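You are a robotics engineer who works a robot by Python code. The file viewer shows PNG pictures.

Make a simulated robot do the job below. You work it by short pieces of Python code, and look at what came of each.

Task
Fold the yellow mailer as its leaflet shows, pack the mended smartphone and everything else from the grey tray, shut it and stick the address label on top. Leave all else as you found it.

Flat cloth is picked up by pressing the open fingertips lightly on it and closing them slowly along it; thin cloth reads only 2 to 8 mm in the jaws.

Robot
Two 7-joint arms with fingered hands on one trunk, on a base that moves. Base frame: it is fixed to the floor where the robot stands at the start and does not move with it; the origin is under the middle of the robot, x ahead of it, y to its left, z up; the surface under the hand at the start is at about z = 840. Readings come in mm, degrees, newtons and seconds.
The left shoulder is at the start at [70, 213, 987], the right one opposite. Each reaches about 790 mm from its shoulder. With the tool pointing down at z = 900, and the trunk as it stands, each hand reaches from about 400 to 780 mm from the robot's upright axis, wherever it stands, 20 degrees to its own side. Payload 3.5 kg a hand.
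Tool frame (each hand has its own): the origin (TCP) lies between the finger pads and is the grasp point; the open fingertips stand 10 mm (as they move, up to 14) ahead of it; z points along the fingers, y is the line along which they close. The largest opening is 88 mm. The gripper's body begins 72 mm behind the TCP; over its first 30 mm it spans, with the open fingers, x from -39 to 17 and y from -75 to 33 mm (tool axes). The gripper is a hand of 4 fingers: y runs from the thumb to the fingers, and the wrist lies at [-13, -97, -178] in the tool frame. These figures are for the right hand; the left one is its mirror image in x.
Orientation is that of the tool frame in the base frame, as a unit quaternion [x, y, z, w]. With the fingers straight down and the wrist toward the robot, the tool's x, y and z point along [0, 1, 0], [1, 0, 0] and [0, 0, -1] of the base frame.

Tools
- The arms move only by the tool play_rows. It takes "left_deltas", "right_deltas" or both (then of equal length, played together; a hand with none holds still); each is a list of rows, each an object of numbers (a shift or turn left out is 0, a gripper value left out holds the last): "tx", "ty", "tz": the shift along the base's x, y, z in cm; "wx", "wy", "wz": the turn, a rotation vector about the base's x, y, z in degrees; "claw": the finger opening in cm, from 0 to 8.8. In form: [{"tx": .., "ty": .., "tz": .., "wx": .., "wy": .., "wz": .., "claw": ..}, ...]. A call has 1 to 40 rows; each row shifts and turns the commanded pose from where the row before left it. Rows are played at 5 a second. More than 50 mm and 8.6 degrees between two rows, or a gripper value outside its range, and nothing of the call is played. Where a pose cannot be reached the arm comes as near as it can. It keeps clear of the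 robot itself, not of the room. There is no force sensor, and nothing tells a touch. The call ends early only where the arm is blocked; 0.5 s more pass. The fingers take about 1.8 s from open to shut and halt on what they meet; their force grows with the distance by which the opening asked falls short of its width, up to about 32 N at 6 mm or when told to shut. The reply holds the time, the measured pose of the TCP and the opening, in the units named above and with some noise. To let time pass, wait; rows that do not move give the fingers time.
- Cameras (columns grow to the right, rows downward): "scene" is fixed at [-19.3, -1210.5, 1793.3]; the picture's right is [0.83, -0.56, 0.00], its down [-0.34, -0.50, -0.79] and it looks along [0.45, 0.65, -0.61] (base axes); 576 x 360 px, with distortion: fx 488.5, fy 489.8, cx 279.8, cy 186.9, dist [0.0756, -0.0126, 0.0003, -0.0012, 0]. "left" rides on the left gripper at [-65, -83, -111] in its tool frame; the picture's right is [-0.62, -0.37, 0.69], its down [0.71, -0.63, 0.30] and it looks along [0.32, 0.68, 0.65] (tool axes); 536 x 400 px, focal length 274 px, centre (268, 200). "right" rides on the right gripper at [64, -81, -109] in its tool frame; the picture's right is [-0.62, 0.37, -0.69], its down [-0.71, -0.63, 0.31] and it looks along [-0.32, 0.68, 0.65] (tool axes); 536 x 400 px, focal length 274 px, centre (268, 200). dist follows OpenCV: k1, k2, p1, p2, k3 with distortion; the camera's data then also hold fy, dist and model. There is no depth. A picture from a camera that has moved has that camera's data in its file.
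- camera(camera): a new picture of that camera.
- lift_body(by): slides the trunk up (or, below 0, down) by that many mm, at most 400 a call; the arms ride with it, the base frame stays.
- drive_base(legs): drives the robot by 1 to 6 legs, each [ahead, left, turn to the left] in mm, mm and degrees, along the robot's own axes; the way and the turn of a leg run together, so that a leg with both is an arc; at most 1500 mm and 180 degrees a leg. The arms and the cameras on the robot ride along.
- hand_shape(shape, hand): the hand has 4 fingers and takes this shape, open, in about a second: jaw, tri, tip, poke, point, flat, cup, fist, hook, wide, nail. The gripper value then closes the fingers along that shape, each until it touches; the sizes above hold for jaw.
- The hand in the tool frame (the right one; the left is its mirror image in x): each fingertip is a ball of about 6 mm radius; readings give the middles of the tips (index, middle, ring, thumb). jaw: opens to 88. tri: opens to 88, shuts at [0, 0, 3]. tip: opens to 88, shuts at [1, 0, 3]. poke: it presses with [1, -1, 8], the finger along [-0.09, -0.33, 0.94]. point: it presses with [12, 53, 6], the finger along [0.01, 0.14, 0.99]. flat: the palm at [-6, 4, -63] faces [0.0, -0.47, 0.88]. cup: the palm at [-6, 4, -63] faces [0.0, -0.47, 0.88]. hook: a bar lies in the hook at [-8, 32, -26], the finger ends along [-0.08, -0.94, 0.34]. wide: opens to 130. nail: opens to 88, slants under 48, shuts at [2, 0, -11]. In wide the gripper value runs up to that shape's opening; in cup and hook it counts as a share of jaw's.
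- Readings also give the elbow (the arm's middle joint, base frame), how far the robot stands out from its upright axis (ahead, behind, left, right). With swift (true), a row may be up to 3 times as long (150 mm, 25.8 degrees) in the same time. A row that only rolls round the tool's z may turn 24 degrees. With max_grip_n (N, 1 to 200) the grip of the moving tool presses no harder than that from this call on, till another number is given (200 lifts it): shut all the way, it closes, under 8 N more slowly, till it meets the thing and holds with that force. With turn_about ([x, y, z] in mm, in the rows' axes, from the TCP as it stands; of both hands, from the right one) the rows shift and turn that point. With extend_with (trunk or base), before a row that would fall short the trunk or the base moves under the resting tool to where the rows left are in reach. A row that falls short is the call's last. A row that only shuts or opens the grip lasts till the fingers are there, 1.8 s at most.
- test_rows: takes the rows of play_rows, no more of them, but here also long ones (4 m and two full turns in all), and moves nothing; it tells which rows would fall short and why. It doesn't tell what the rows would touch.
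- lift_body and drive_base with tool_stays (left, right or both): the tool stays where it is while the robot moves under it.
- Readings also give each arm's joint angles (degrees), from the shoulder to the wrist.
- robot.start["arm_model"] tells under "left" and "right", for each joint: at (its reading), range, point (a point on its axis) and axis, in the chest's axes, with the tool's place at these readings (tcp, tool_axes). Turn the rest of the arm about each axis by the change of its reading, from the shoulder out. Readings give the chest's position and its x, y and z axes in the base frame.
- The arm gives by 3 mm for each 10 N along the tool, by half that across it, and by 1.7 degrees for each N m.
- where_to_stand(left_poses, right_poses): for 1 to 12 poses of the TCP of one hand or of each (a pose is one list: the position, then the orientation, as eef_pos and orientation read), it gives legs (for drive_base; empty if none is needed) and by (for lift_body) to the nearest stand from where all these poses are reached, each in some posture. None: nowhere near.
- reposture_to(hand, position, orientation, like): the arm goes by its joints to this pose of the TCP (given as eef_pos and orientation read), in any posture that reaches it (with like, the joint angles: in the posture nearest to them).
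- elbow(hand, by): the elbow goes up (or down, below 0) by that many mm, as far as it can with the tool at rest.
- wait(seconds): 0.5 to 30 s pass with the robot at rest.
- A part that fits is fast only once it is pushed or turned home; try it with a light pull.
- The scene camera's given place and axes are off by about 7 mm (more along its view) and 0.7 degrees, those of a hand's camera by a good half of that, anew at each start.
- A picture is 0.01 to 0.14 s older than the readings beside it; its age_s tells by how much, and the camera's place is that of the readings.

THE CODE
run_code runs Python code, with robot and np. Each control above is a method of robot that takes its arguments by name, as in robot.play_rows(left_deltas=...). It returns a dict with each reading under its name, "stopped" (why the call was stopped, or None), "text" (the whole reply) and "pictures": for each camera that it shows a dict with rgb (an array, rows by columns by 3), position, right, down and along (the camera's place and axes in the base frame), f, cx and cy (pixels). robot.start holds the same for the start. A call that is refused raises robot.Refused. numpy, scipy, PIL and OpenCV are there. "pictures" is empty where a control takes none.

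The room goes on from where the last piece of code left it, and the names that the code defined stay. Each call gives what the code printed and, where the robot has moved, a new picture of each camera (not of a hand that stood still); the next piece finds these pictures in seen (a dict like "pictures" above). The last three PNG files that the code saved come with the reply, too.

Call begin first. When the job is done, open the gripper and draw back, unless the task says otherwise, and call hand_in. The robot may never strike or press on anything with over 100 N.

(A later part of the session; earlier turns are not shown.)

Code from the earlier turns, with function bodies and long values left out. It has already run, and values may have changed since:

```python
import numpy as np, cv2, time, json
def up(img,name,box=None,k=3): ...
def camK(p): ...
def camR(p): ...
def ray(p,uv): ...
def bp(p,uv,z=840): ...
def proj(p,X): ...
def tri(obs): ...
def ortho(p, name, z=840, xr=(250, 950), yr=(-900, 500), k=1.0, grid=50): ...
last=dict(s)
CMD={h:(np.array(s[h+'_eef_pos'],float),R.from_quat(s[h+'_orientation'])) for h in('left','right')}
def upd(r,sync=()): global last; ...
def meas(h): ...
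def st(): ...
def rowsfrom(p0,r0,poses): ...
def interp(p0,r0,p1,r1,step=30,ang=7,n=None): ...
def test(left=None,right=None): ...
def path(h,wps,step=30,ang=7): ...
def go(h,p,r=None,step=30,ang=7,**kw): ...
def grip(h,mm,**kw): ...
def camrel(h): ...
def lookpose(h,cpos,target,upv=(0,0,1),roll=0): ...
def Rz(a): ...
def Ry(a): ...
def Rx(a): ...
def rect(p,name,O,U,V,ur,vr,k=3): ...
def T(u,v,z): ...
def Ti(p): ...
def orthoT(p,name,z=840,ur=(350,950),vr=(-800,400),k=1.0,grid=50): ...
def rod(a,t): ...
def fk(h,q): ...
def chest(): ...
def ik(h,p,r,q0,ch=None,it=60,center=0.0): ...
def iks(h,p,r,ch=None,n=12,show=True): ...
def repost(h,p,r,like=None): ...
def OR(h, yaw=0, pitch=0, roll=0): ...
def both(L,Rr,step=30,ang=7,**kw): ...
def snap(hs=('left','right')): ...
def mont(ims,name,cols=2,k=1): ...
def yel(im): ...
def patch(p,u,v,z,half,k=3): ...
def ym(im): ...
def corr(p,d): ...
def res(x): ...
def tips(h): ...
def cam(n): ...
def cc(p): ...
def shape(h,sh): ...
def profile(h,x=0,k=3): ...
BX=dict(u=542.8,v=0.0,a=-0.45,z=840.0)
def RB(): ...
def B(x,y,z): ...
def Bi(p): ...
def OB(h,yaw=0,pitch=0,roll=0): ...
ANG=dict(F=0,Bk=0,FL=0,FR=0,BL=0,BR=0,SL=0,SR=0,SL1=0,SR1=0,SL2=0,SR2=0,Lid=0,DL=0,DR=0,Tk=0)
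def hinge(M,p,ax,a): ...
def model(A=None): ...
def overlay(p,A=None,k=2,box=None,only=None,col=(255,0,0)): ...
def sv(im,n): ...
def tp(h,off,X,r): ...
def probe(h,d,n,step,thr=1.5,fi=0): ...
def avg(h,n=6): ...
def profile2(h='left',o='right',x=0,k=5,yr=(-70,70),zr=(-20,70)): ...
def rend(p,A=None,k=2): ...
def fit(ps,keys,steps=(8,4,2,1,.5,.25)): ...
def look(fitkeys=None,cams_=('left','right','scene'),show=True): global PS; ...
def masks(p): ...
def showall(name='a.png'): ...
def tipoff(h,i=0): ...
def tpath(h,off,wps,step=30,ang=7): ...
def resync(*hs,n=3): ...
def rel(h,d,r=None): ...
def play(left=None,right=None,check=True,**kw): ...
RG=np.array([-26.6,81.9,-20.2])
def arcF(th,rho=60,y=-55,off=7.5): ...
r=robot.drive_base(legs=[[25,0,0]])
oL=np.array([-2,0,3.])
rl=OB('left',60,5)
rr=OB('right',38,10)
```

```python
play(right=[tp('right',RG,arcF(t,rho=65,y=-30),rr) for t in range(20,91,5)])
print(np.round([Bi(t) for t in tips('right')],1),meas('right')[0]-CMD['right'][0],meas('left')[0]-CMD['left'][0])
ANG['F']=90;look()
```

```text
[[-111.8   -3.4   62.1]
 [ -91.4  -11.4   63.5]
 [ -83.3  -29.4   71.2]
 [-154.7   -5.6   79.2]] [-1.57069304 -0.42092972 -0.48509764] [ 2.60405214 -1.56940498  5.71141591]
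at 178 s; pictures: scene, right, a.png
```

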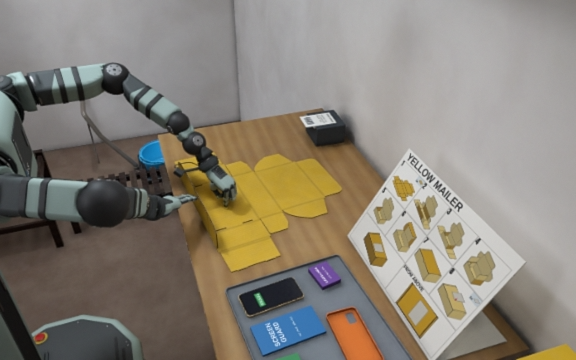

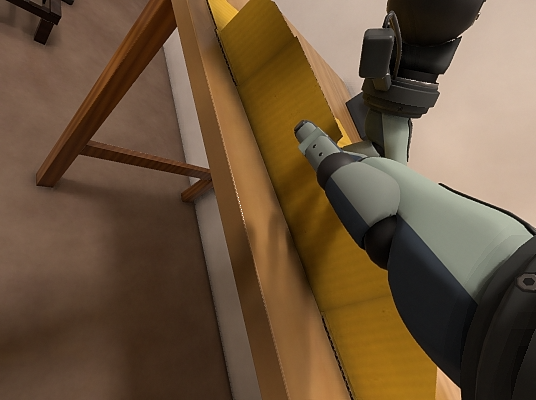

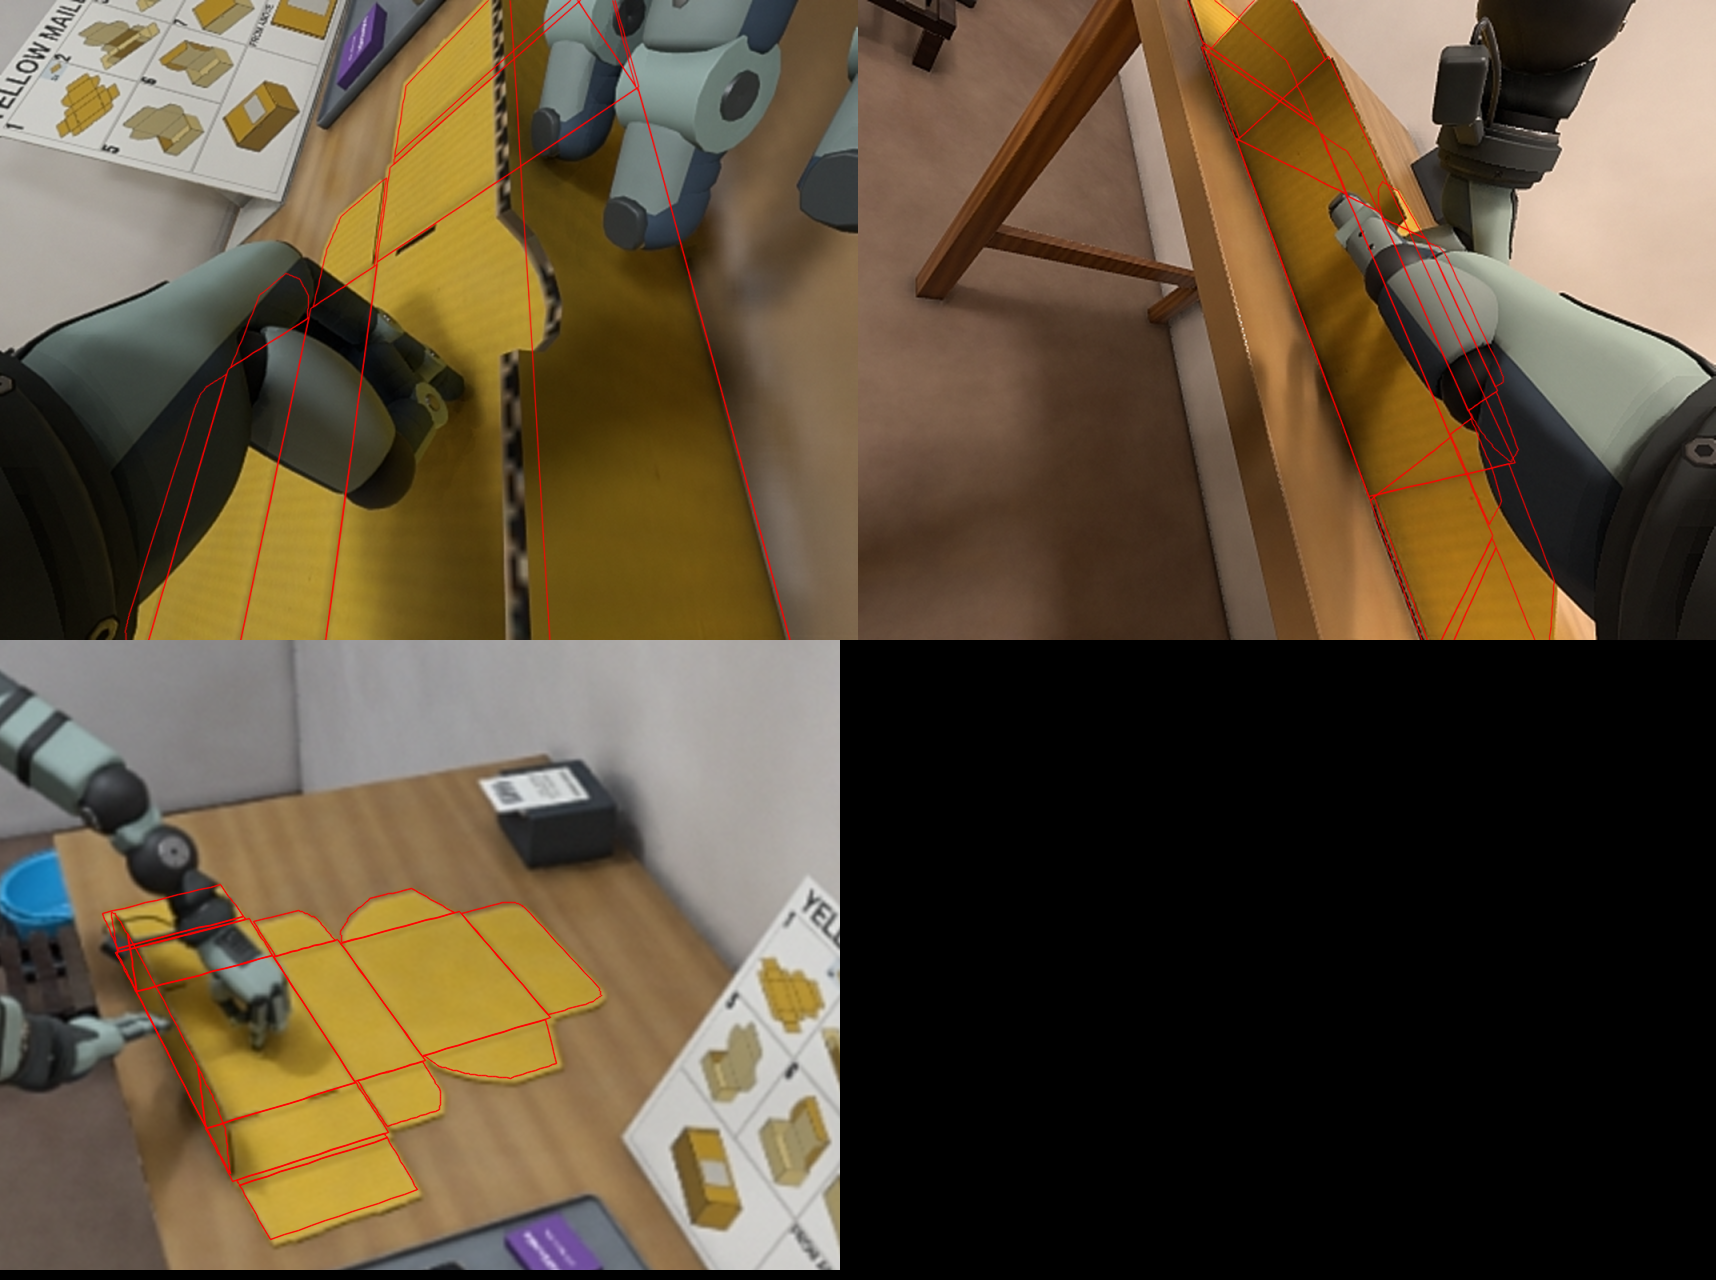

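```python
play(right=[tp('right',RG,arcF(t,rho=62,y=-30),rr) for t in range(85,29,-7)])
upd(robot.wait(seconds=1.5))
ANG['F']=60;look(['F']);print(last['right_fingertips'])
```

```text
fit 25836 -> 25522 {'F': 56.0}
[[10.0, 77.8, -16.6], [-8.9, 88.9, -16.0], [-28.0, 82.3, -19.9], [34.8, 46.3, -39.6]]
at 183 s; pictures: scene, right, a.png
```

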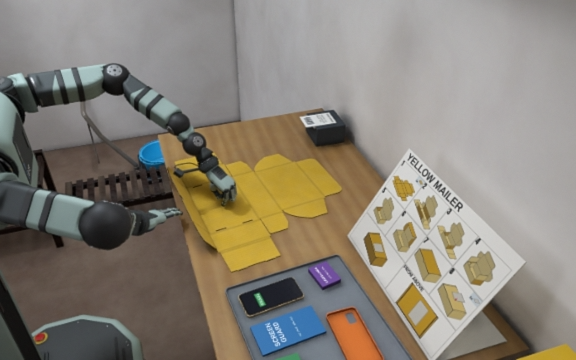

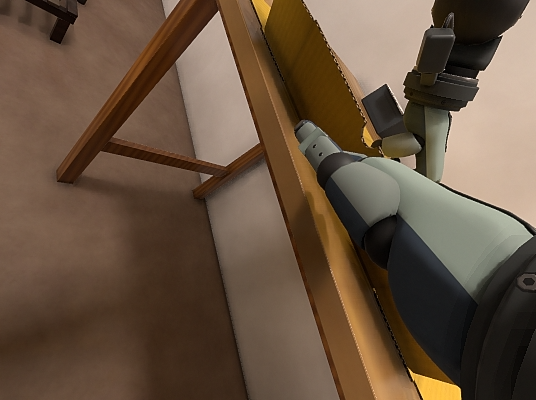

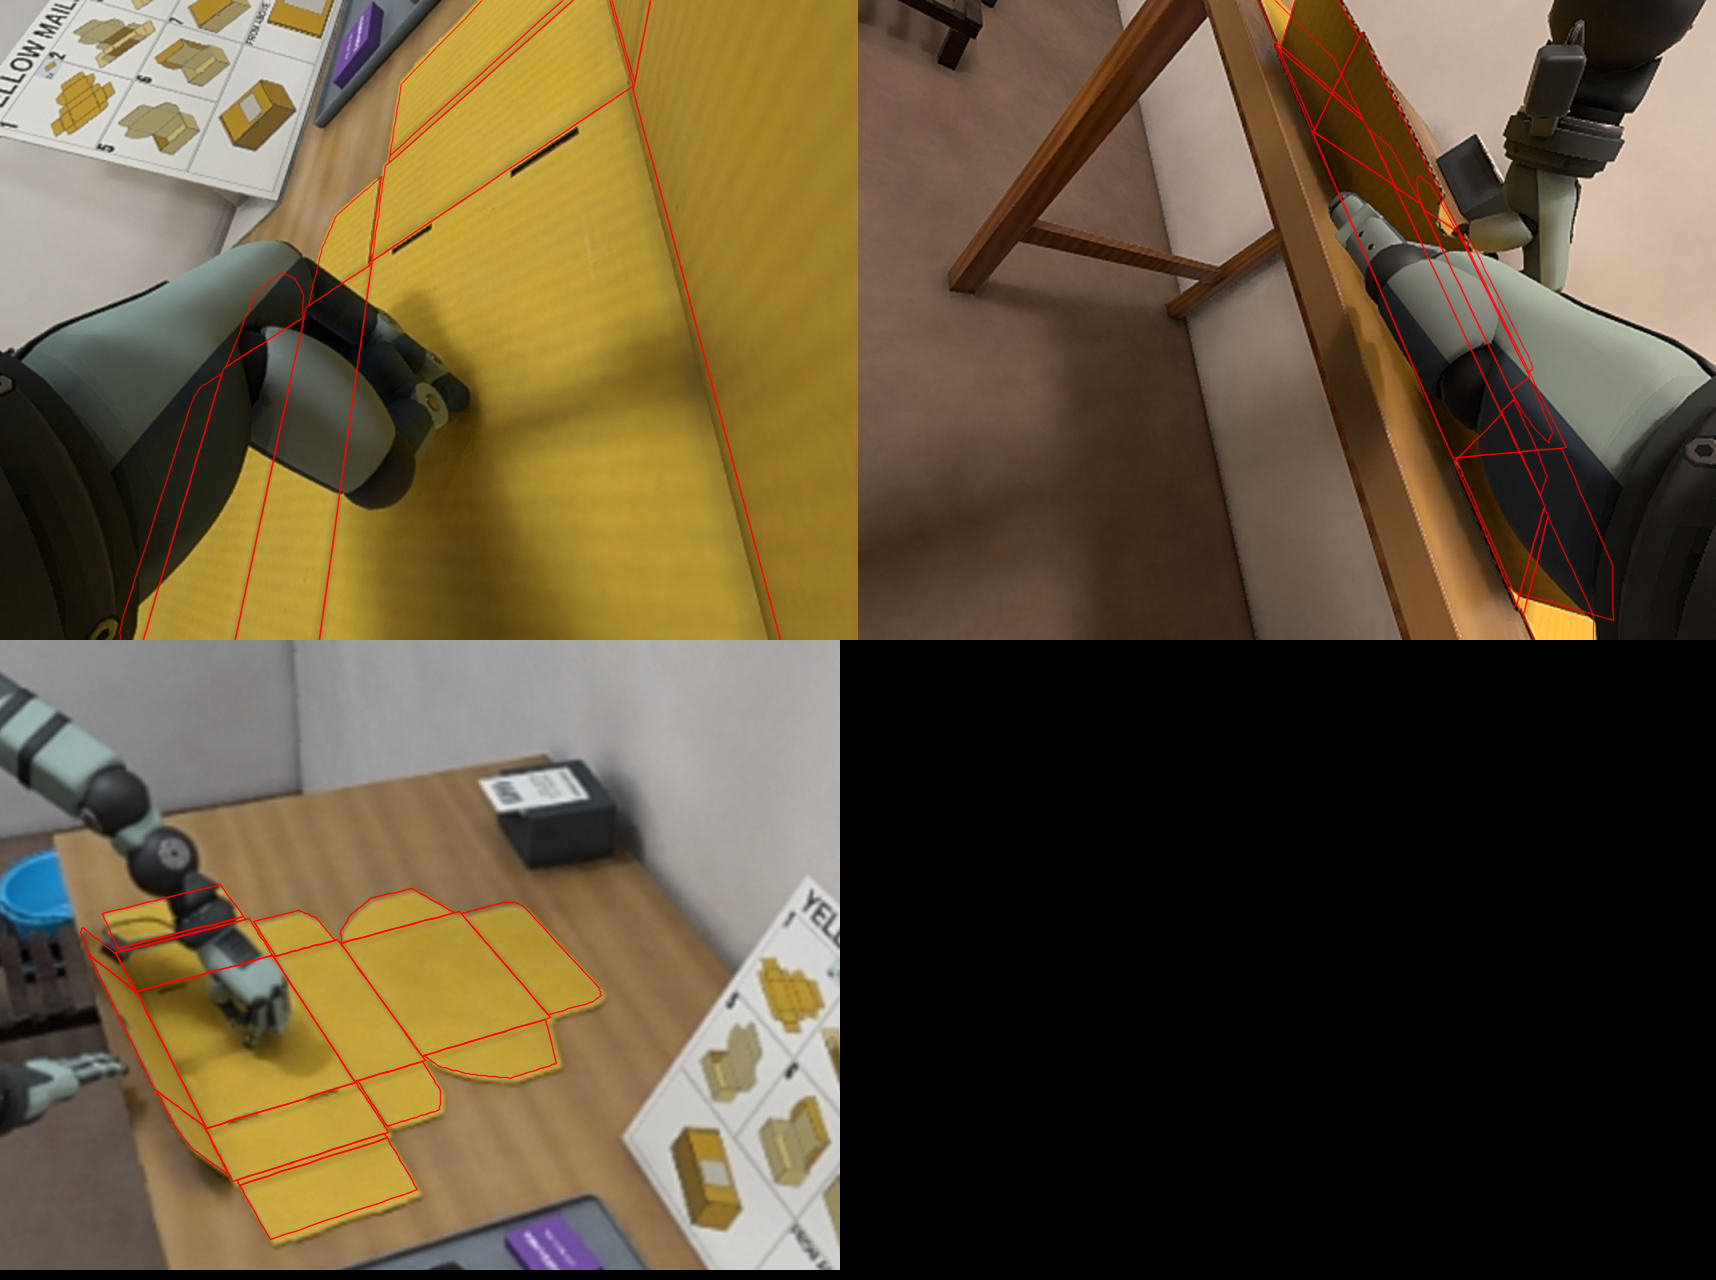

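```python
rl=OB('left',62,3)
play(left=tpath('left',oL,[(B(0,-20,25),OB('left',60,5)),(B(32,-22,25),rl)]));print(last['left_fingertips'])
play(left=tpath('left',oL,[(B(32,-22,4),rl)],step=5));print(Bi(tips('left')[0]),meas('left')[0]-CMD['left'][0],last['left_fingertips'])
play(right=[tp('right',RG,arcF(t,rho=58,y=-32),rr) for t in list(range(40,121,8))+[124]])
print(np.round([Bi(t) for t in tips('right')],1),meas('right')[0]-CMD['right'][0],meas('left')[0]-CMD['left'][0])
ANG['F']=124;look(['F']);showall('b.png')
play(right=[tp('right',RG,arcF(t,rho=58,y=-32),rr) for t in range(116,55,-10)])
upd(robot.wait(seconds=1.5))
ANG['F']=88;look(['F'])
```

```text
[[-2.2, -0.2, 3.3], [8.5, -3.1, -39.1], [21.0, -6.4, -45.3], [-4.9, -3.3, -33.8]]
[ 33.68224123 -23.19712568   9.84066398] [ 1.48226104 -2.46277907  4.5041114 ] [[-1.7, -0.9, 1.6], [8.5, -3.1, -39.1], [21.0, -6.4, -45.3], [-4.9, -3.3, -33.8]]
[[ -77.1   -4.6   52.9]
 [ -58.1  -12.2   53.7]
 [ -51.7  -31.4   58.9]
 [-121.4   -6.6   69. ]] [-1.51972714  0.70132025  1.93677638] [ 2.38226104 -3.36277907  4.6041114 ]
fit 26691 -> 25724 {'F': 108.0}
fit 25465 -> 24993 {'F': 79.0}
at 191 s; pictures: scene, right, left, b.png, a.png
```

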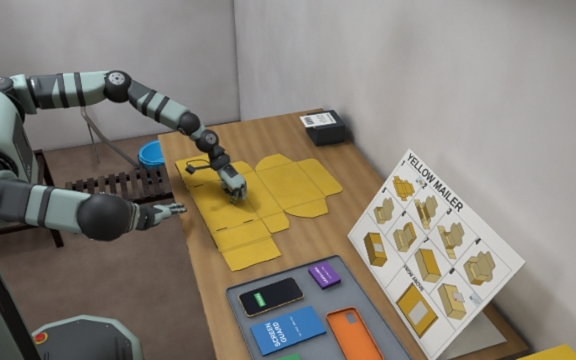

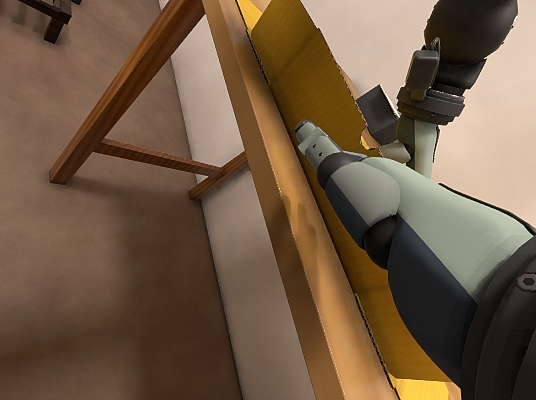

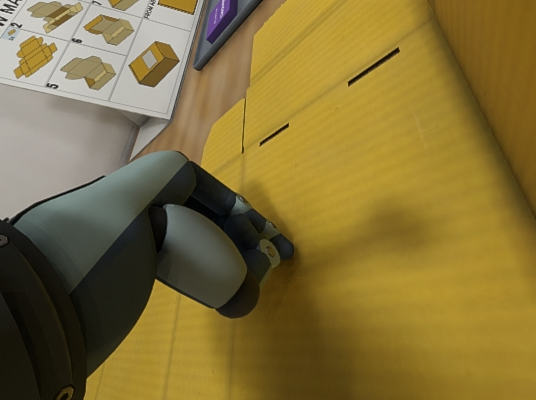

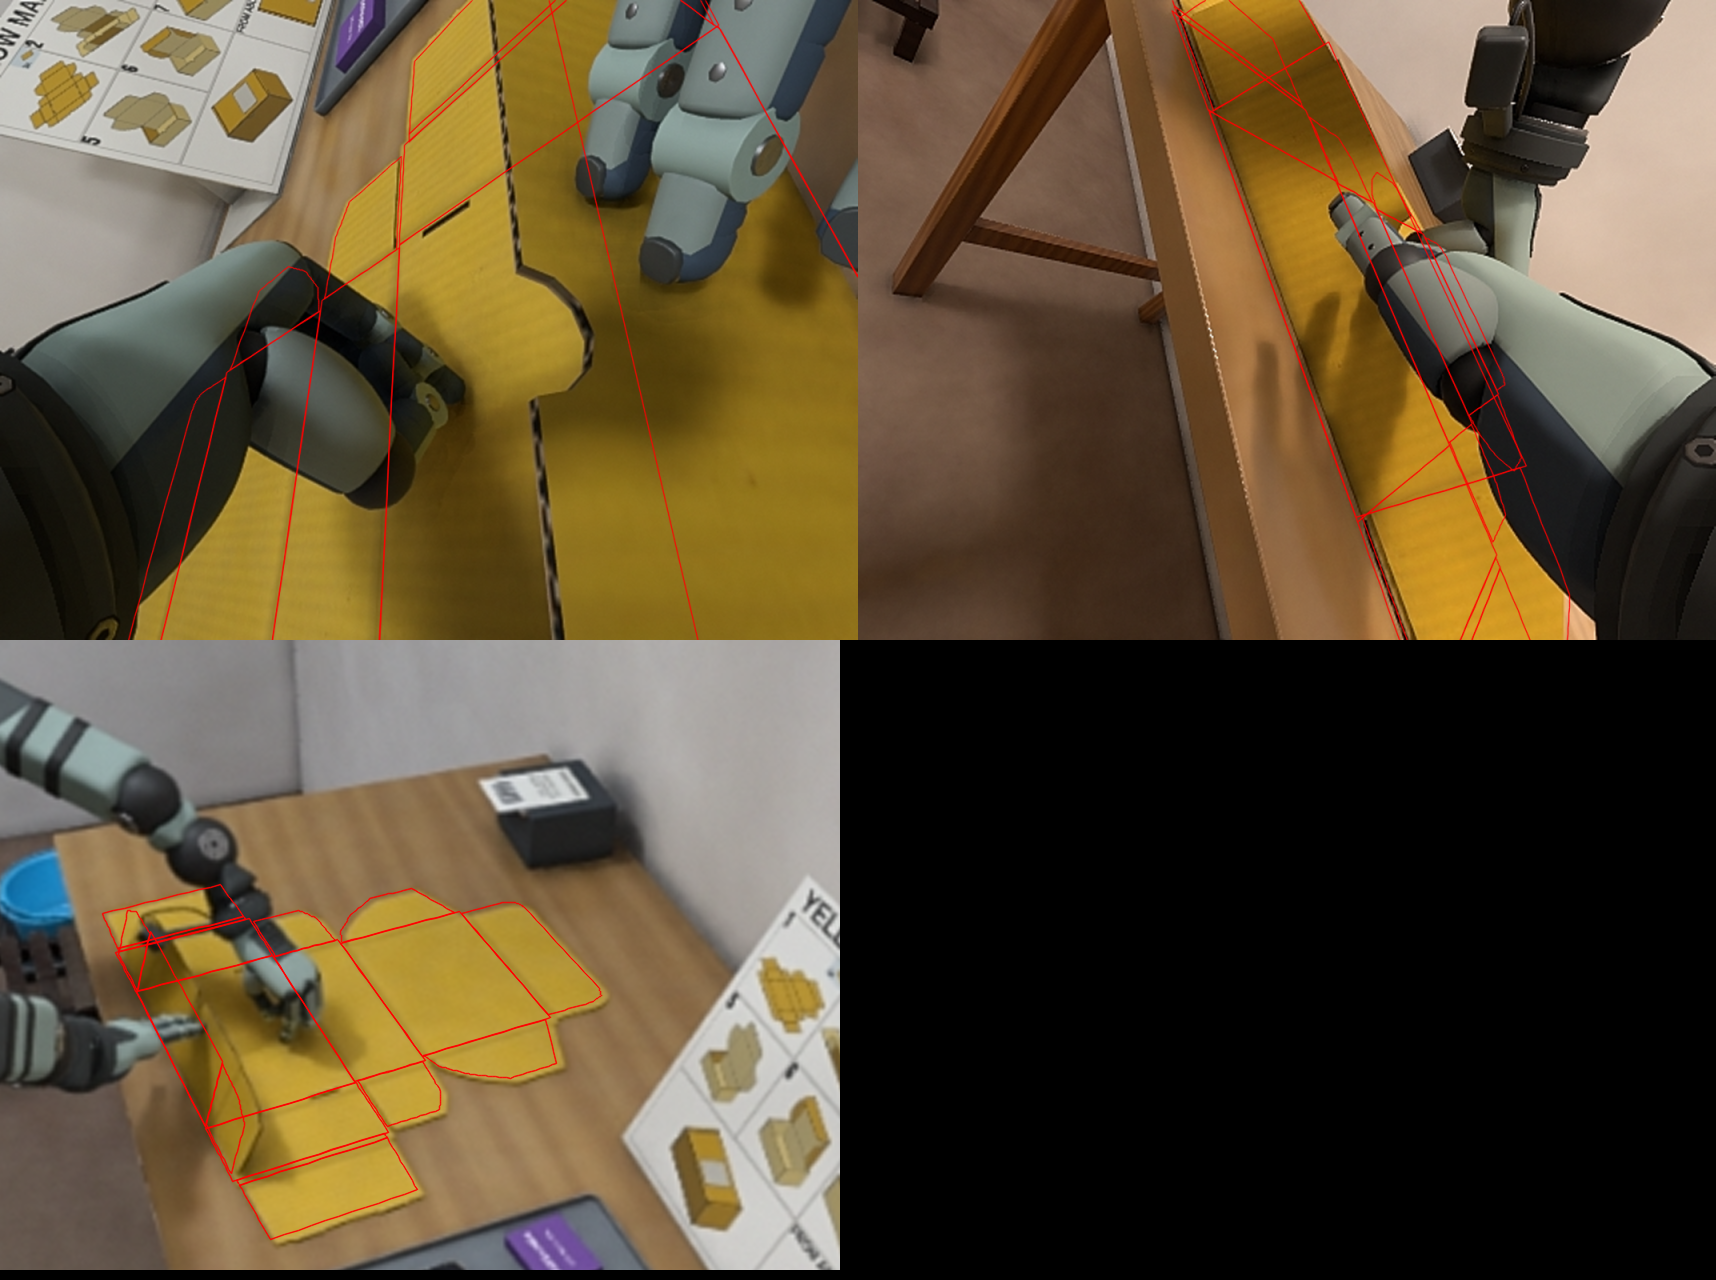

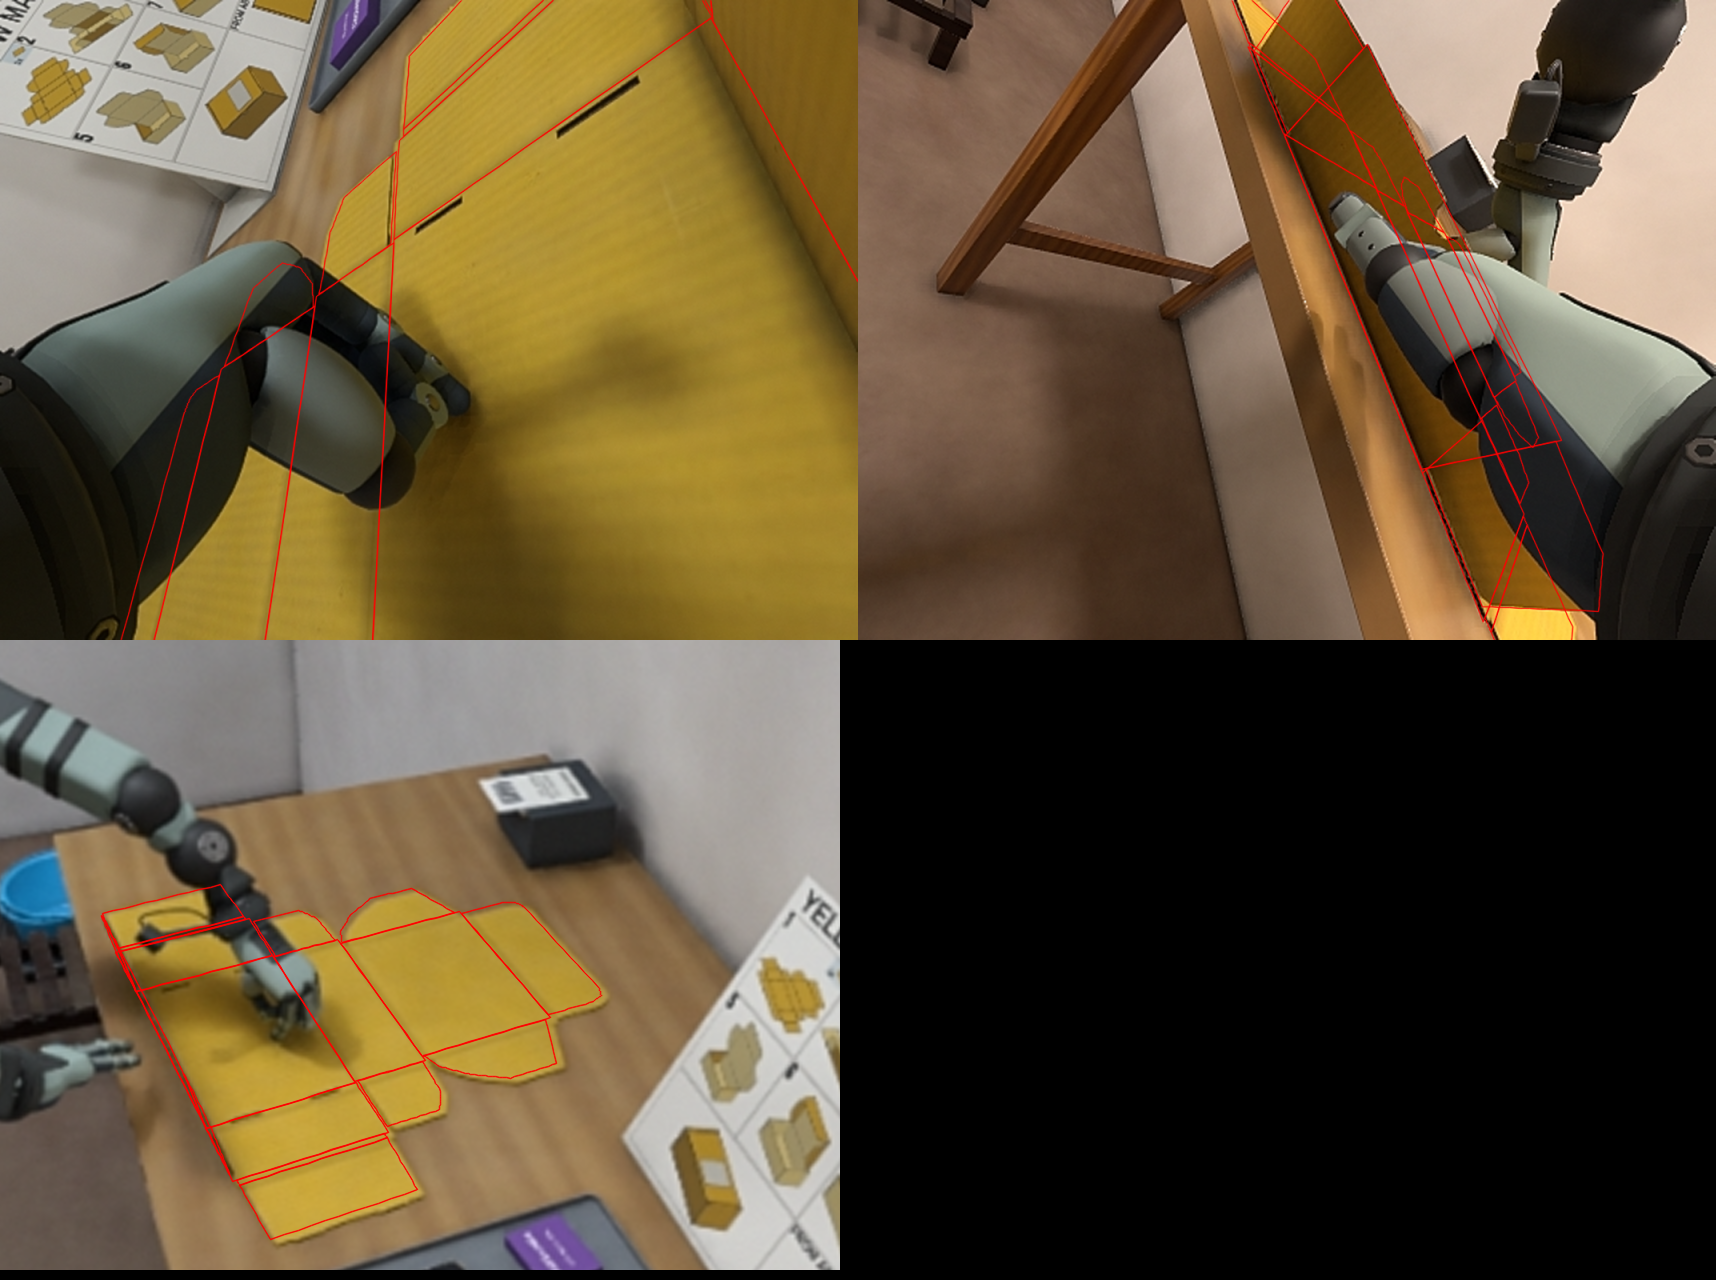

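```python
ANG['F']=79;look(['u','v','a'],show=False)
def edgeF(p,uv):
    # angle of front wall from a pixel on its top edge
    best=None
    for t in np.arange(20,160,.5):
        a=np.radians(t);q=proj(p,[B(-77.2-76.4*np.cos(a),y,2+76.4*np.sin(a)) for y in np.linspace(-116,116,233)])
        d=np.linalg.norm(q-uv,axis=1).min()
        if best is None or d<best[0]: best=(d,t)
    return best
play(right=[tp('right',RG,arcF(t,rho=60,y=-32),rr) for t in list(range(70,131,8))+[133]])
print(np.round([Bi(t) for t in tips('right')],1),meas('right')[0]-CMD['right'][0],meas('left')[0]-CMD['left'][0])
ANG['F']=130;look();showall('b.png')
play(right=[tp('right',RG,arcF(t,rho=60,y=-32),rr) for t in range(125,55,-10)])
play(left=tpath('left',oL,[(B(32,-22,25),rl),(B(32,0,110),rl)]))
both([(T(500,170,1000),OR('left',70,-5))],[(T(330,-170,980),OR('right',42,5))])
shape('right','poke')
go('right',T(480,-190,1000),OR('right',70,-5));resync('left','right')
ANG['F']=88;look(['u','v','a','F'])
```

```text
fit 24890 -> 22909 {'u': 509.8, 'v': -10.0, 'a': 4.8}
[[ -69.1   -6.9   48.7]
 [ -49.3  -13.3   50.6]
 [ -43.4  -31.5   57.3]
 [-112.7   -8.5   66. ]] [-1.87653959  0.2067614   1.91869256] [ 0.98226104 -1.16277907  3.6041114 ]
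right poke [[0.5, 2.8, 2.7], [-6.5, -3.0, -37.4], [-20.9, -5.8, -43.1], [7.7, 1.0, -32.3]] 0.0
resync left [ 0.2 -1.3  0.6] 0.22
resync right [-1.1  1.   0.7] 0.15
fit 23663 -> 15079 {'u': 515.2, 'v': -7.0, 'a': 6.6, 'F': 85.5}
at 203 s; pictures: scene, right, left, b.png, a.png
```

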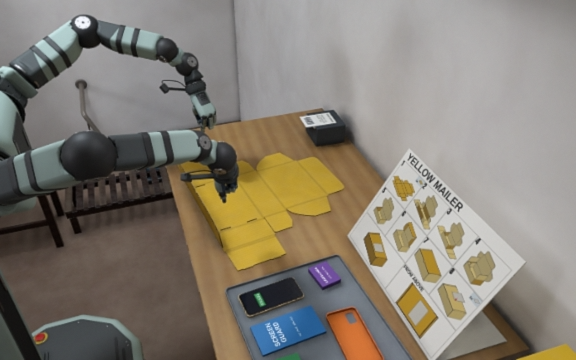

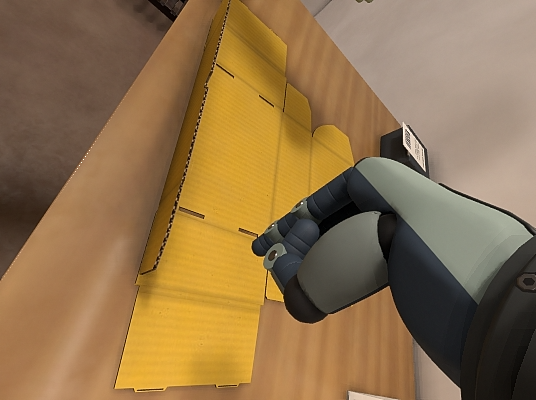

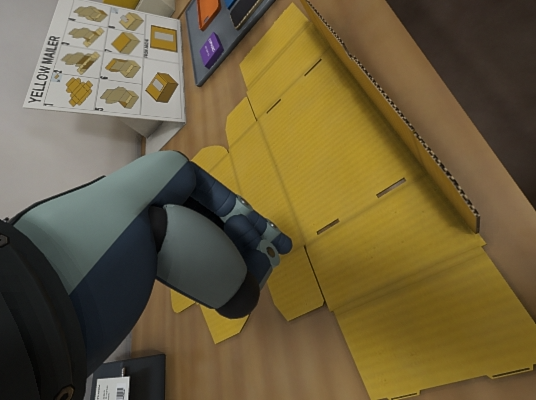

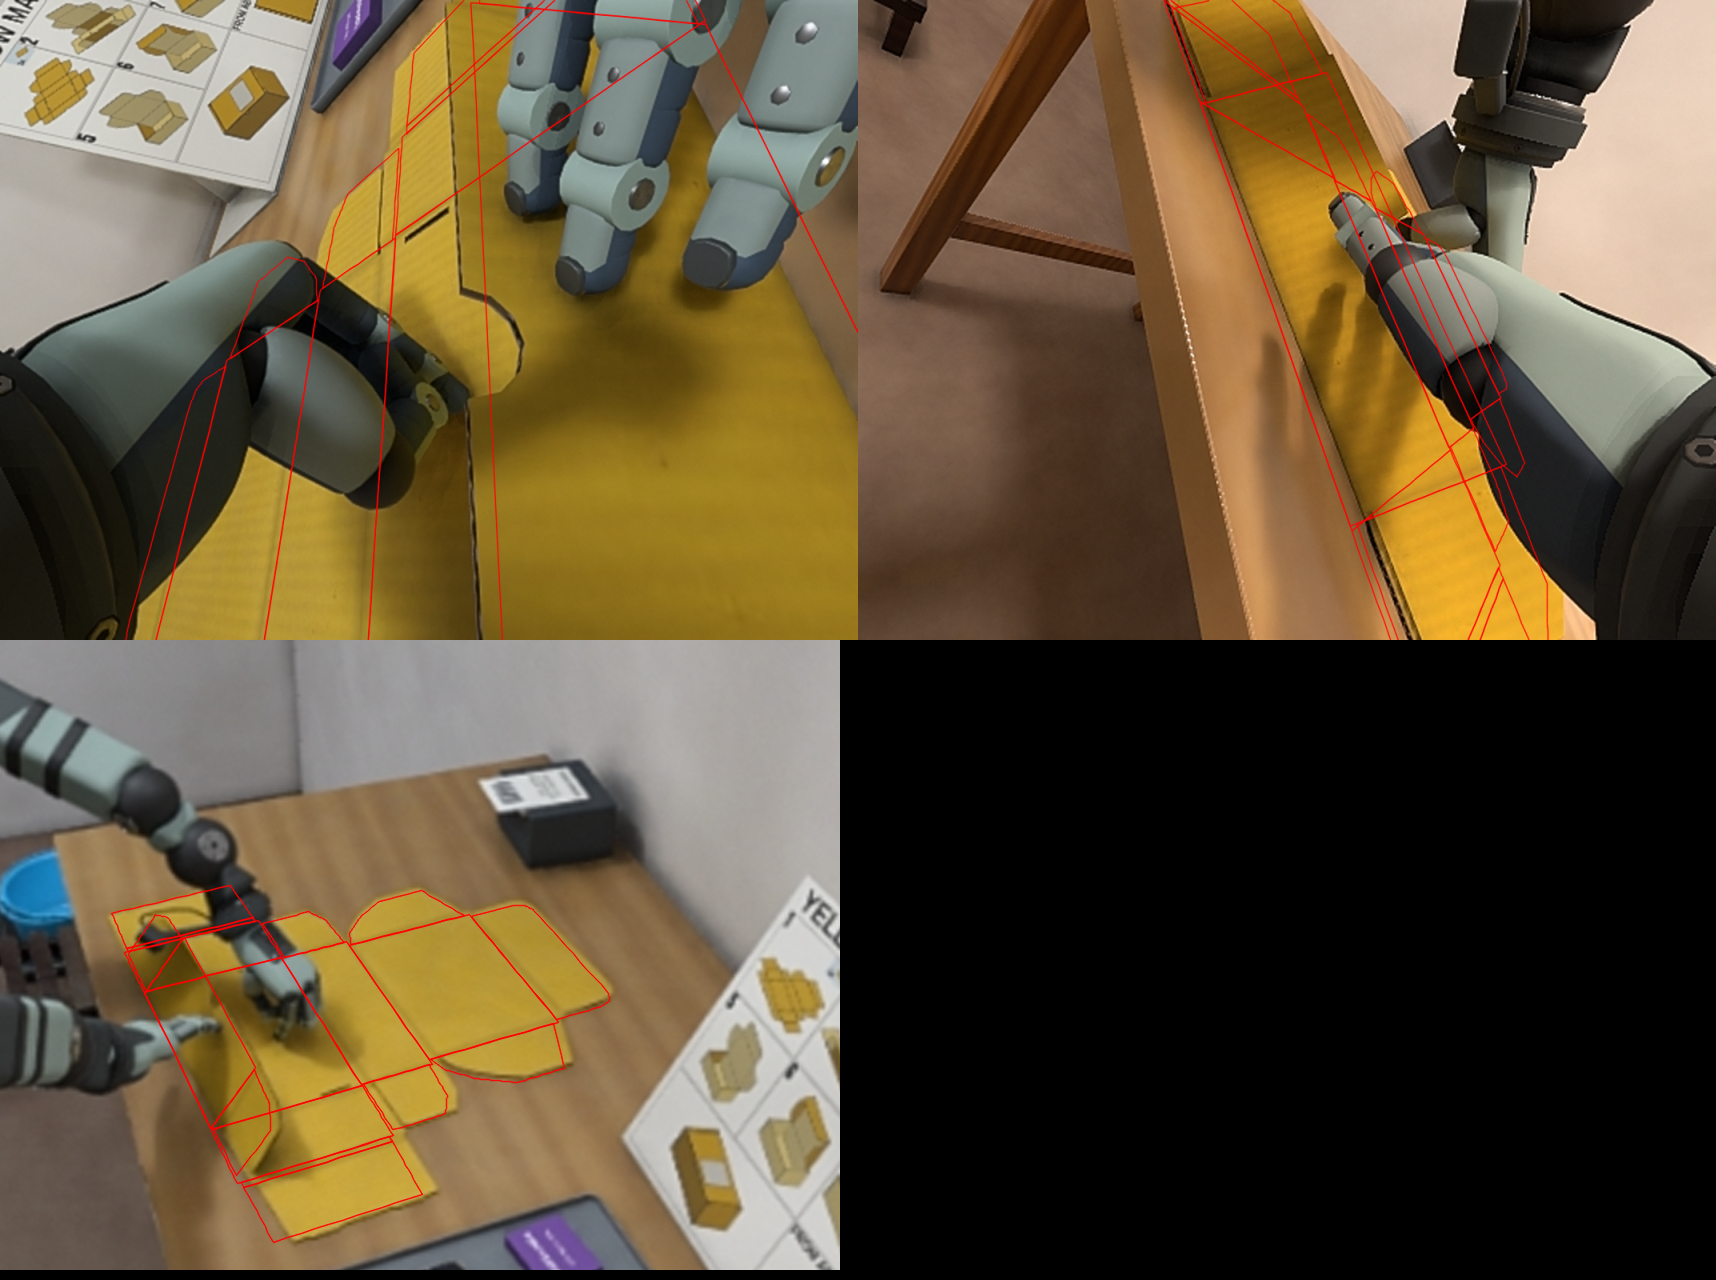

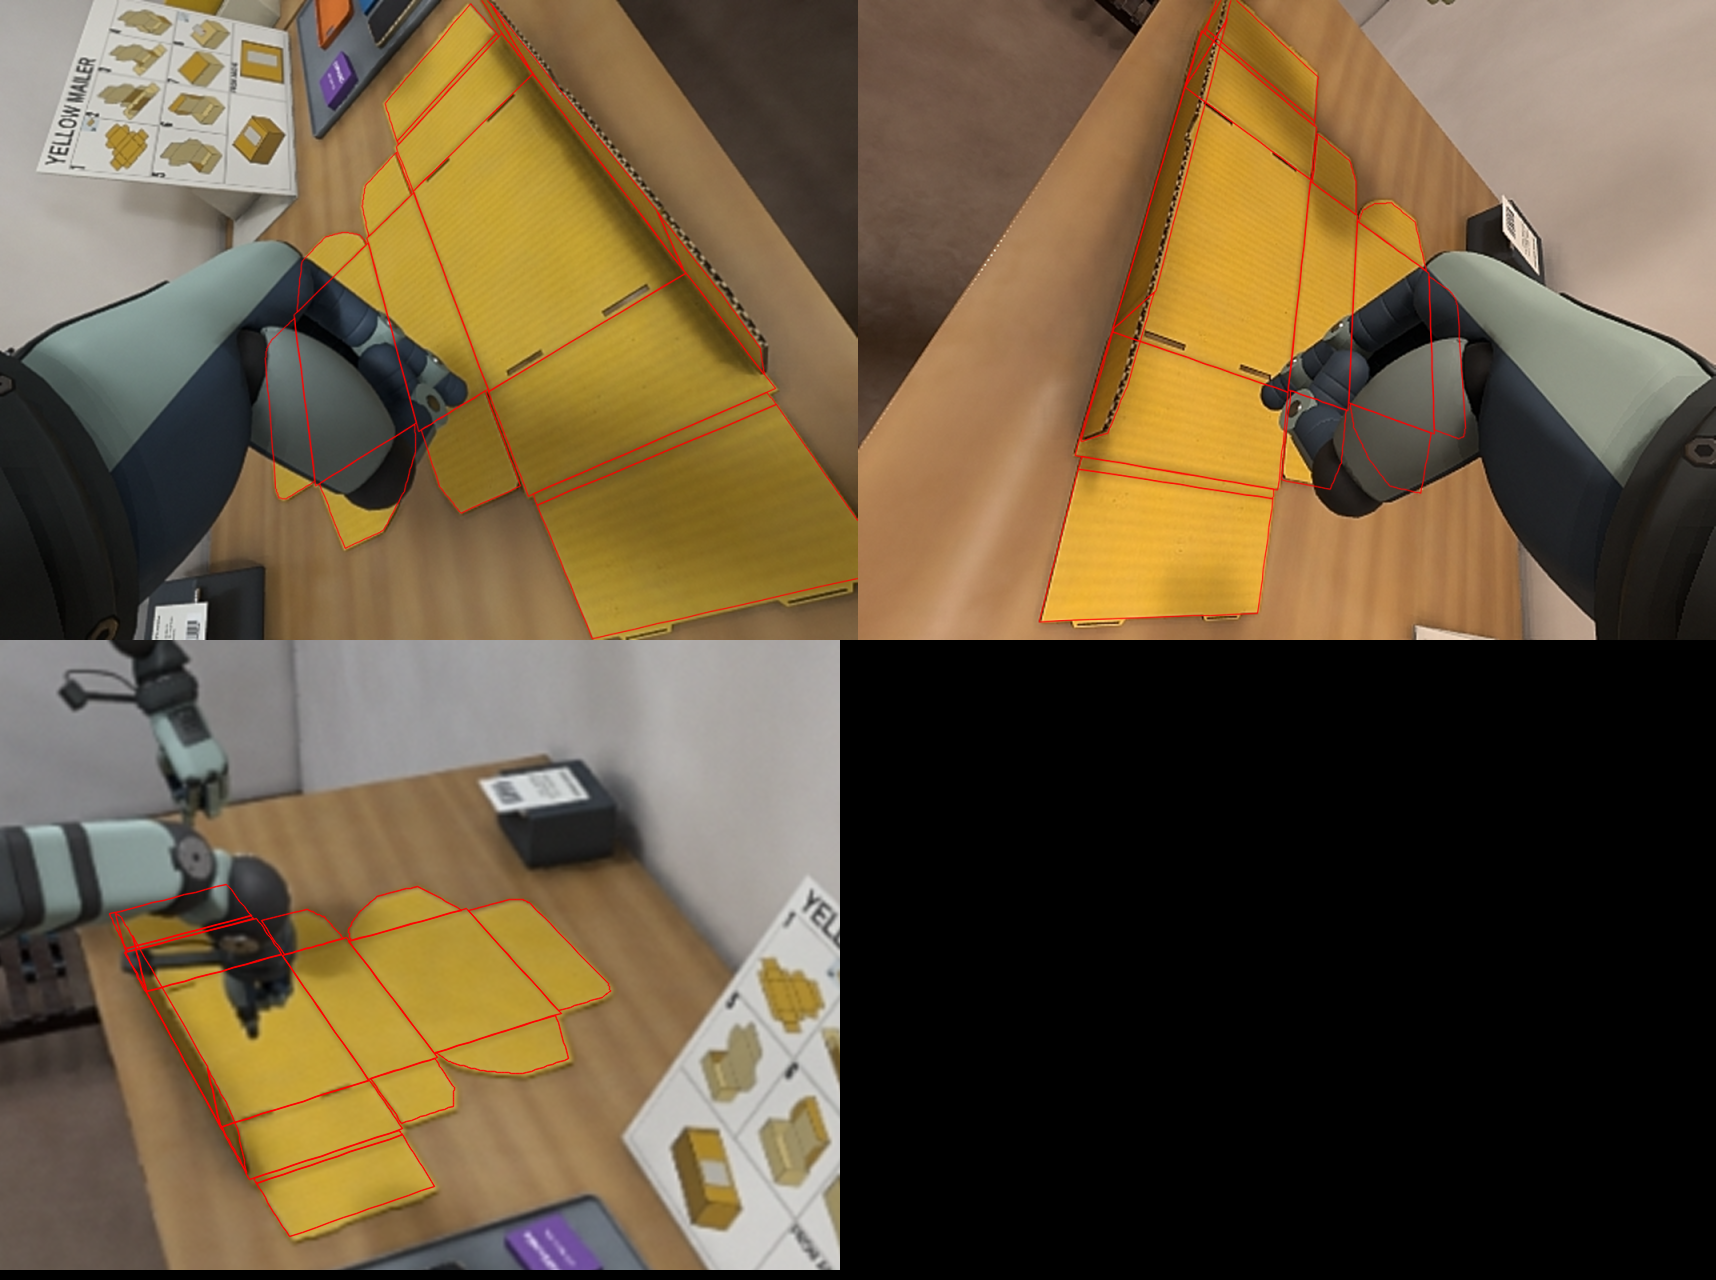

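```python
PT={'right':np.array([12.5,55,-0.7]),'left':np.array([-12.5,55,-0.7])}
def arcB(th,rho=95,y=-85,off=7.5):
    t=np.radians(th);return B(77.2+rho*np.cos(t)+off*np.sin(t),y,2+rho*np.sin(t)-off*np.cos(t))
c,C=chest()
for du in(0,90,150):
  for h,g in(('right',-1),('left',1)):
    print('du',du,h)
    for th,yaw,pit in((0,90,30),(60,105,30),(130,105,25)):
        o=iks(h,*tp(h,PT[h],arcB(th,y=g*85),OB(h,yaw,pit)),ch=(c+T(du,0,0),C),n=6,show=False)
        print('  ',th,[(np.round(q).tolist(),round(m),np.round(Ti(p[3])).tolist()) for q,m,p in o[:1]])
```

```text
du 0 right
   0 []
   60 []
   130 []
du 0 left
   0 []
   60 []
   130 []
du 90 right
   0 []
   60 []
   130 []
du 90 left
   0 []
   60 []
   130 [([90.0, 29.0, 37.0, 53.0, -42.0, -65.0, -81.0], 42, [340.0, 335.0, 1149.0])]
du 150 right
   0 []
   60 []
   130 [([90.0, 27.0, 39.0, 53.0, -41.0, -76.0, -87.0], 39, [405.0, -337.0, 1146.0])]
du 150 left
   0 []
   60 [([76.0, 17.0, 64.0, 16.0, -3.0, -91.0, -110.0], 14, [412.0, 269.0, 1089.0])]
   130 [([104.0, 32.0, 20.0, 78.0, -43.0, -51.0, -89.0], 41, [388.0, 356.0, 1204.0])]
at 203 s; pictures: none, as the robot has not moved
```

```python
BX0=dict(BX)
def chk(h,pose,ch=None,lab=''):
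    o=iks(h,*pose,ch=ch,n=6,show=False)
    print(lab,h,[(np.round(q).astype(int).tolist(),round(m),np.round(Ti(p[3])).astype(int).tolist()) for q,m,p in o[:1]])
BX.update(u=480,v=20,a=-25)
for du,dz in((90,0),(90,-60)):
    ch=(c+T(du,0,dz),C);print(du,dz)
    for th,yaw,pit in((0,85,30),(60,105,30),(130,105,25)):
        chk('right',tp('right',PT['right'],arcB(th),OB('right',yaw,pit)),ch,th)
    chk('left',tp('left',oL,B(-15,-70,5),OB('left',55,5)),ch,'hold')
    chk('left',(B(-77,-40,160),OB('left',0,-15)),ch,'pinch')
BX.update(BX0)
chk('left',(B(-77,-40,60),OB('left',0,0)),ch,'pinch0');chk('left',(B(-77,-40,60),OB('left',0,0)),None,'pinch0')
```

```text
90 0
0 right [([82, 32, 24, 59, -51, -20, -73], 33, [325, -365, 1111])]
60 right [([92, 36, 32, 62, -45, -46, -78], 39, [324, -378, 1156])]
130 right [([113, 34, 12, 101, -39, -23, -92], 43, [314, -378, 1243])]
hold left [([110, 9, 31, 103, -9, -2, -78], 32, [358, 241, 1250])]
pinch left [([134, 15, 62, 123, 51, -6, -8], 21, [294, 258, 1363])]
90 -60
0 right [([96, 36, 21, 73, -46, -19, -75], 38, [322, -382, 1109])]
60 right [([104, 37, 28, 70, -43, -46, -75], 41, [316, -388, 1144])]
130 right [([125, 34, 9, 106, -38, -25, -87], 38, [293, -381, 1228])]
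hold left [([120, 12, 34, 108, -6, -5, -74], 35, [339, 252, 1235])]
pinch left [([140, 17, 67, 120, 55, -16, -10], 24, [268, 270, 1325])]
pinch0 left [([129, -13, 60, 107, 64, 5, 34], 10, [303, 115, 1275])]
pinch0 left [([111, -12, 54, 83, 60, 12, 13], 11, [255, 123, 1255])]
at 203 s; pictures: none, as the robot has not moved
```

```python
both([(T(440,100,1020),OR('left',20,0))],[(T(430,-260,1000),OR('right',70,0))])
r=robot.drive_base(legs=[[85,0,0]]); upd(r,('left','right'))
shape('left','jaw');shape('right','point');grip('left',55);resync('left','right')
rl=OB('left',0,-3)
go('left',B(-79,-25,110),rl)
look(['u','v','a','F'])
print(np.round([Bi(t) for t in tips('left')],1))
```

```text
left jaw [[-3.4, 45.9, 3.2], [9.1, 41.5, 4.3], [23.9, 43.4, 1.4], [-1.3, -47.0, 1.8]] 75.7
right point [[11.8, 53.3, -1.1], [-8.0, -5.7, -44.1], [-20.6, -9.7, -48.0], [15.4, 28.3, -22.9]] 0.0
resync left [-1.7  0.9  2.3] 0.26
resync right [-2.5 -0.4  1.3] 0.11
fit 21137 -> 20402 {'u': 514.0, 'v': -5.5, 'a': 6.9, 'F': 96.5}
[[ -47.1  -31.8  105.5]
 [ -45.6  -17.5  105.5]
 [ -46.1   -4.   108.5]
 [-114.2  -27.5  110.6]]
at 214 s; pictures: scene, right, left, a.png
```

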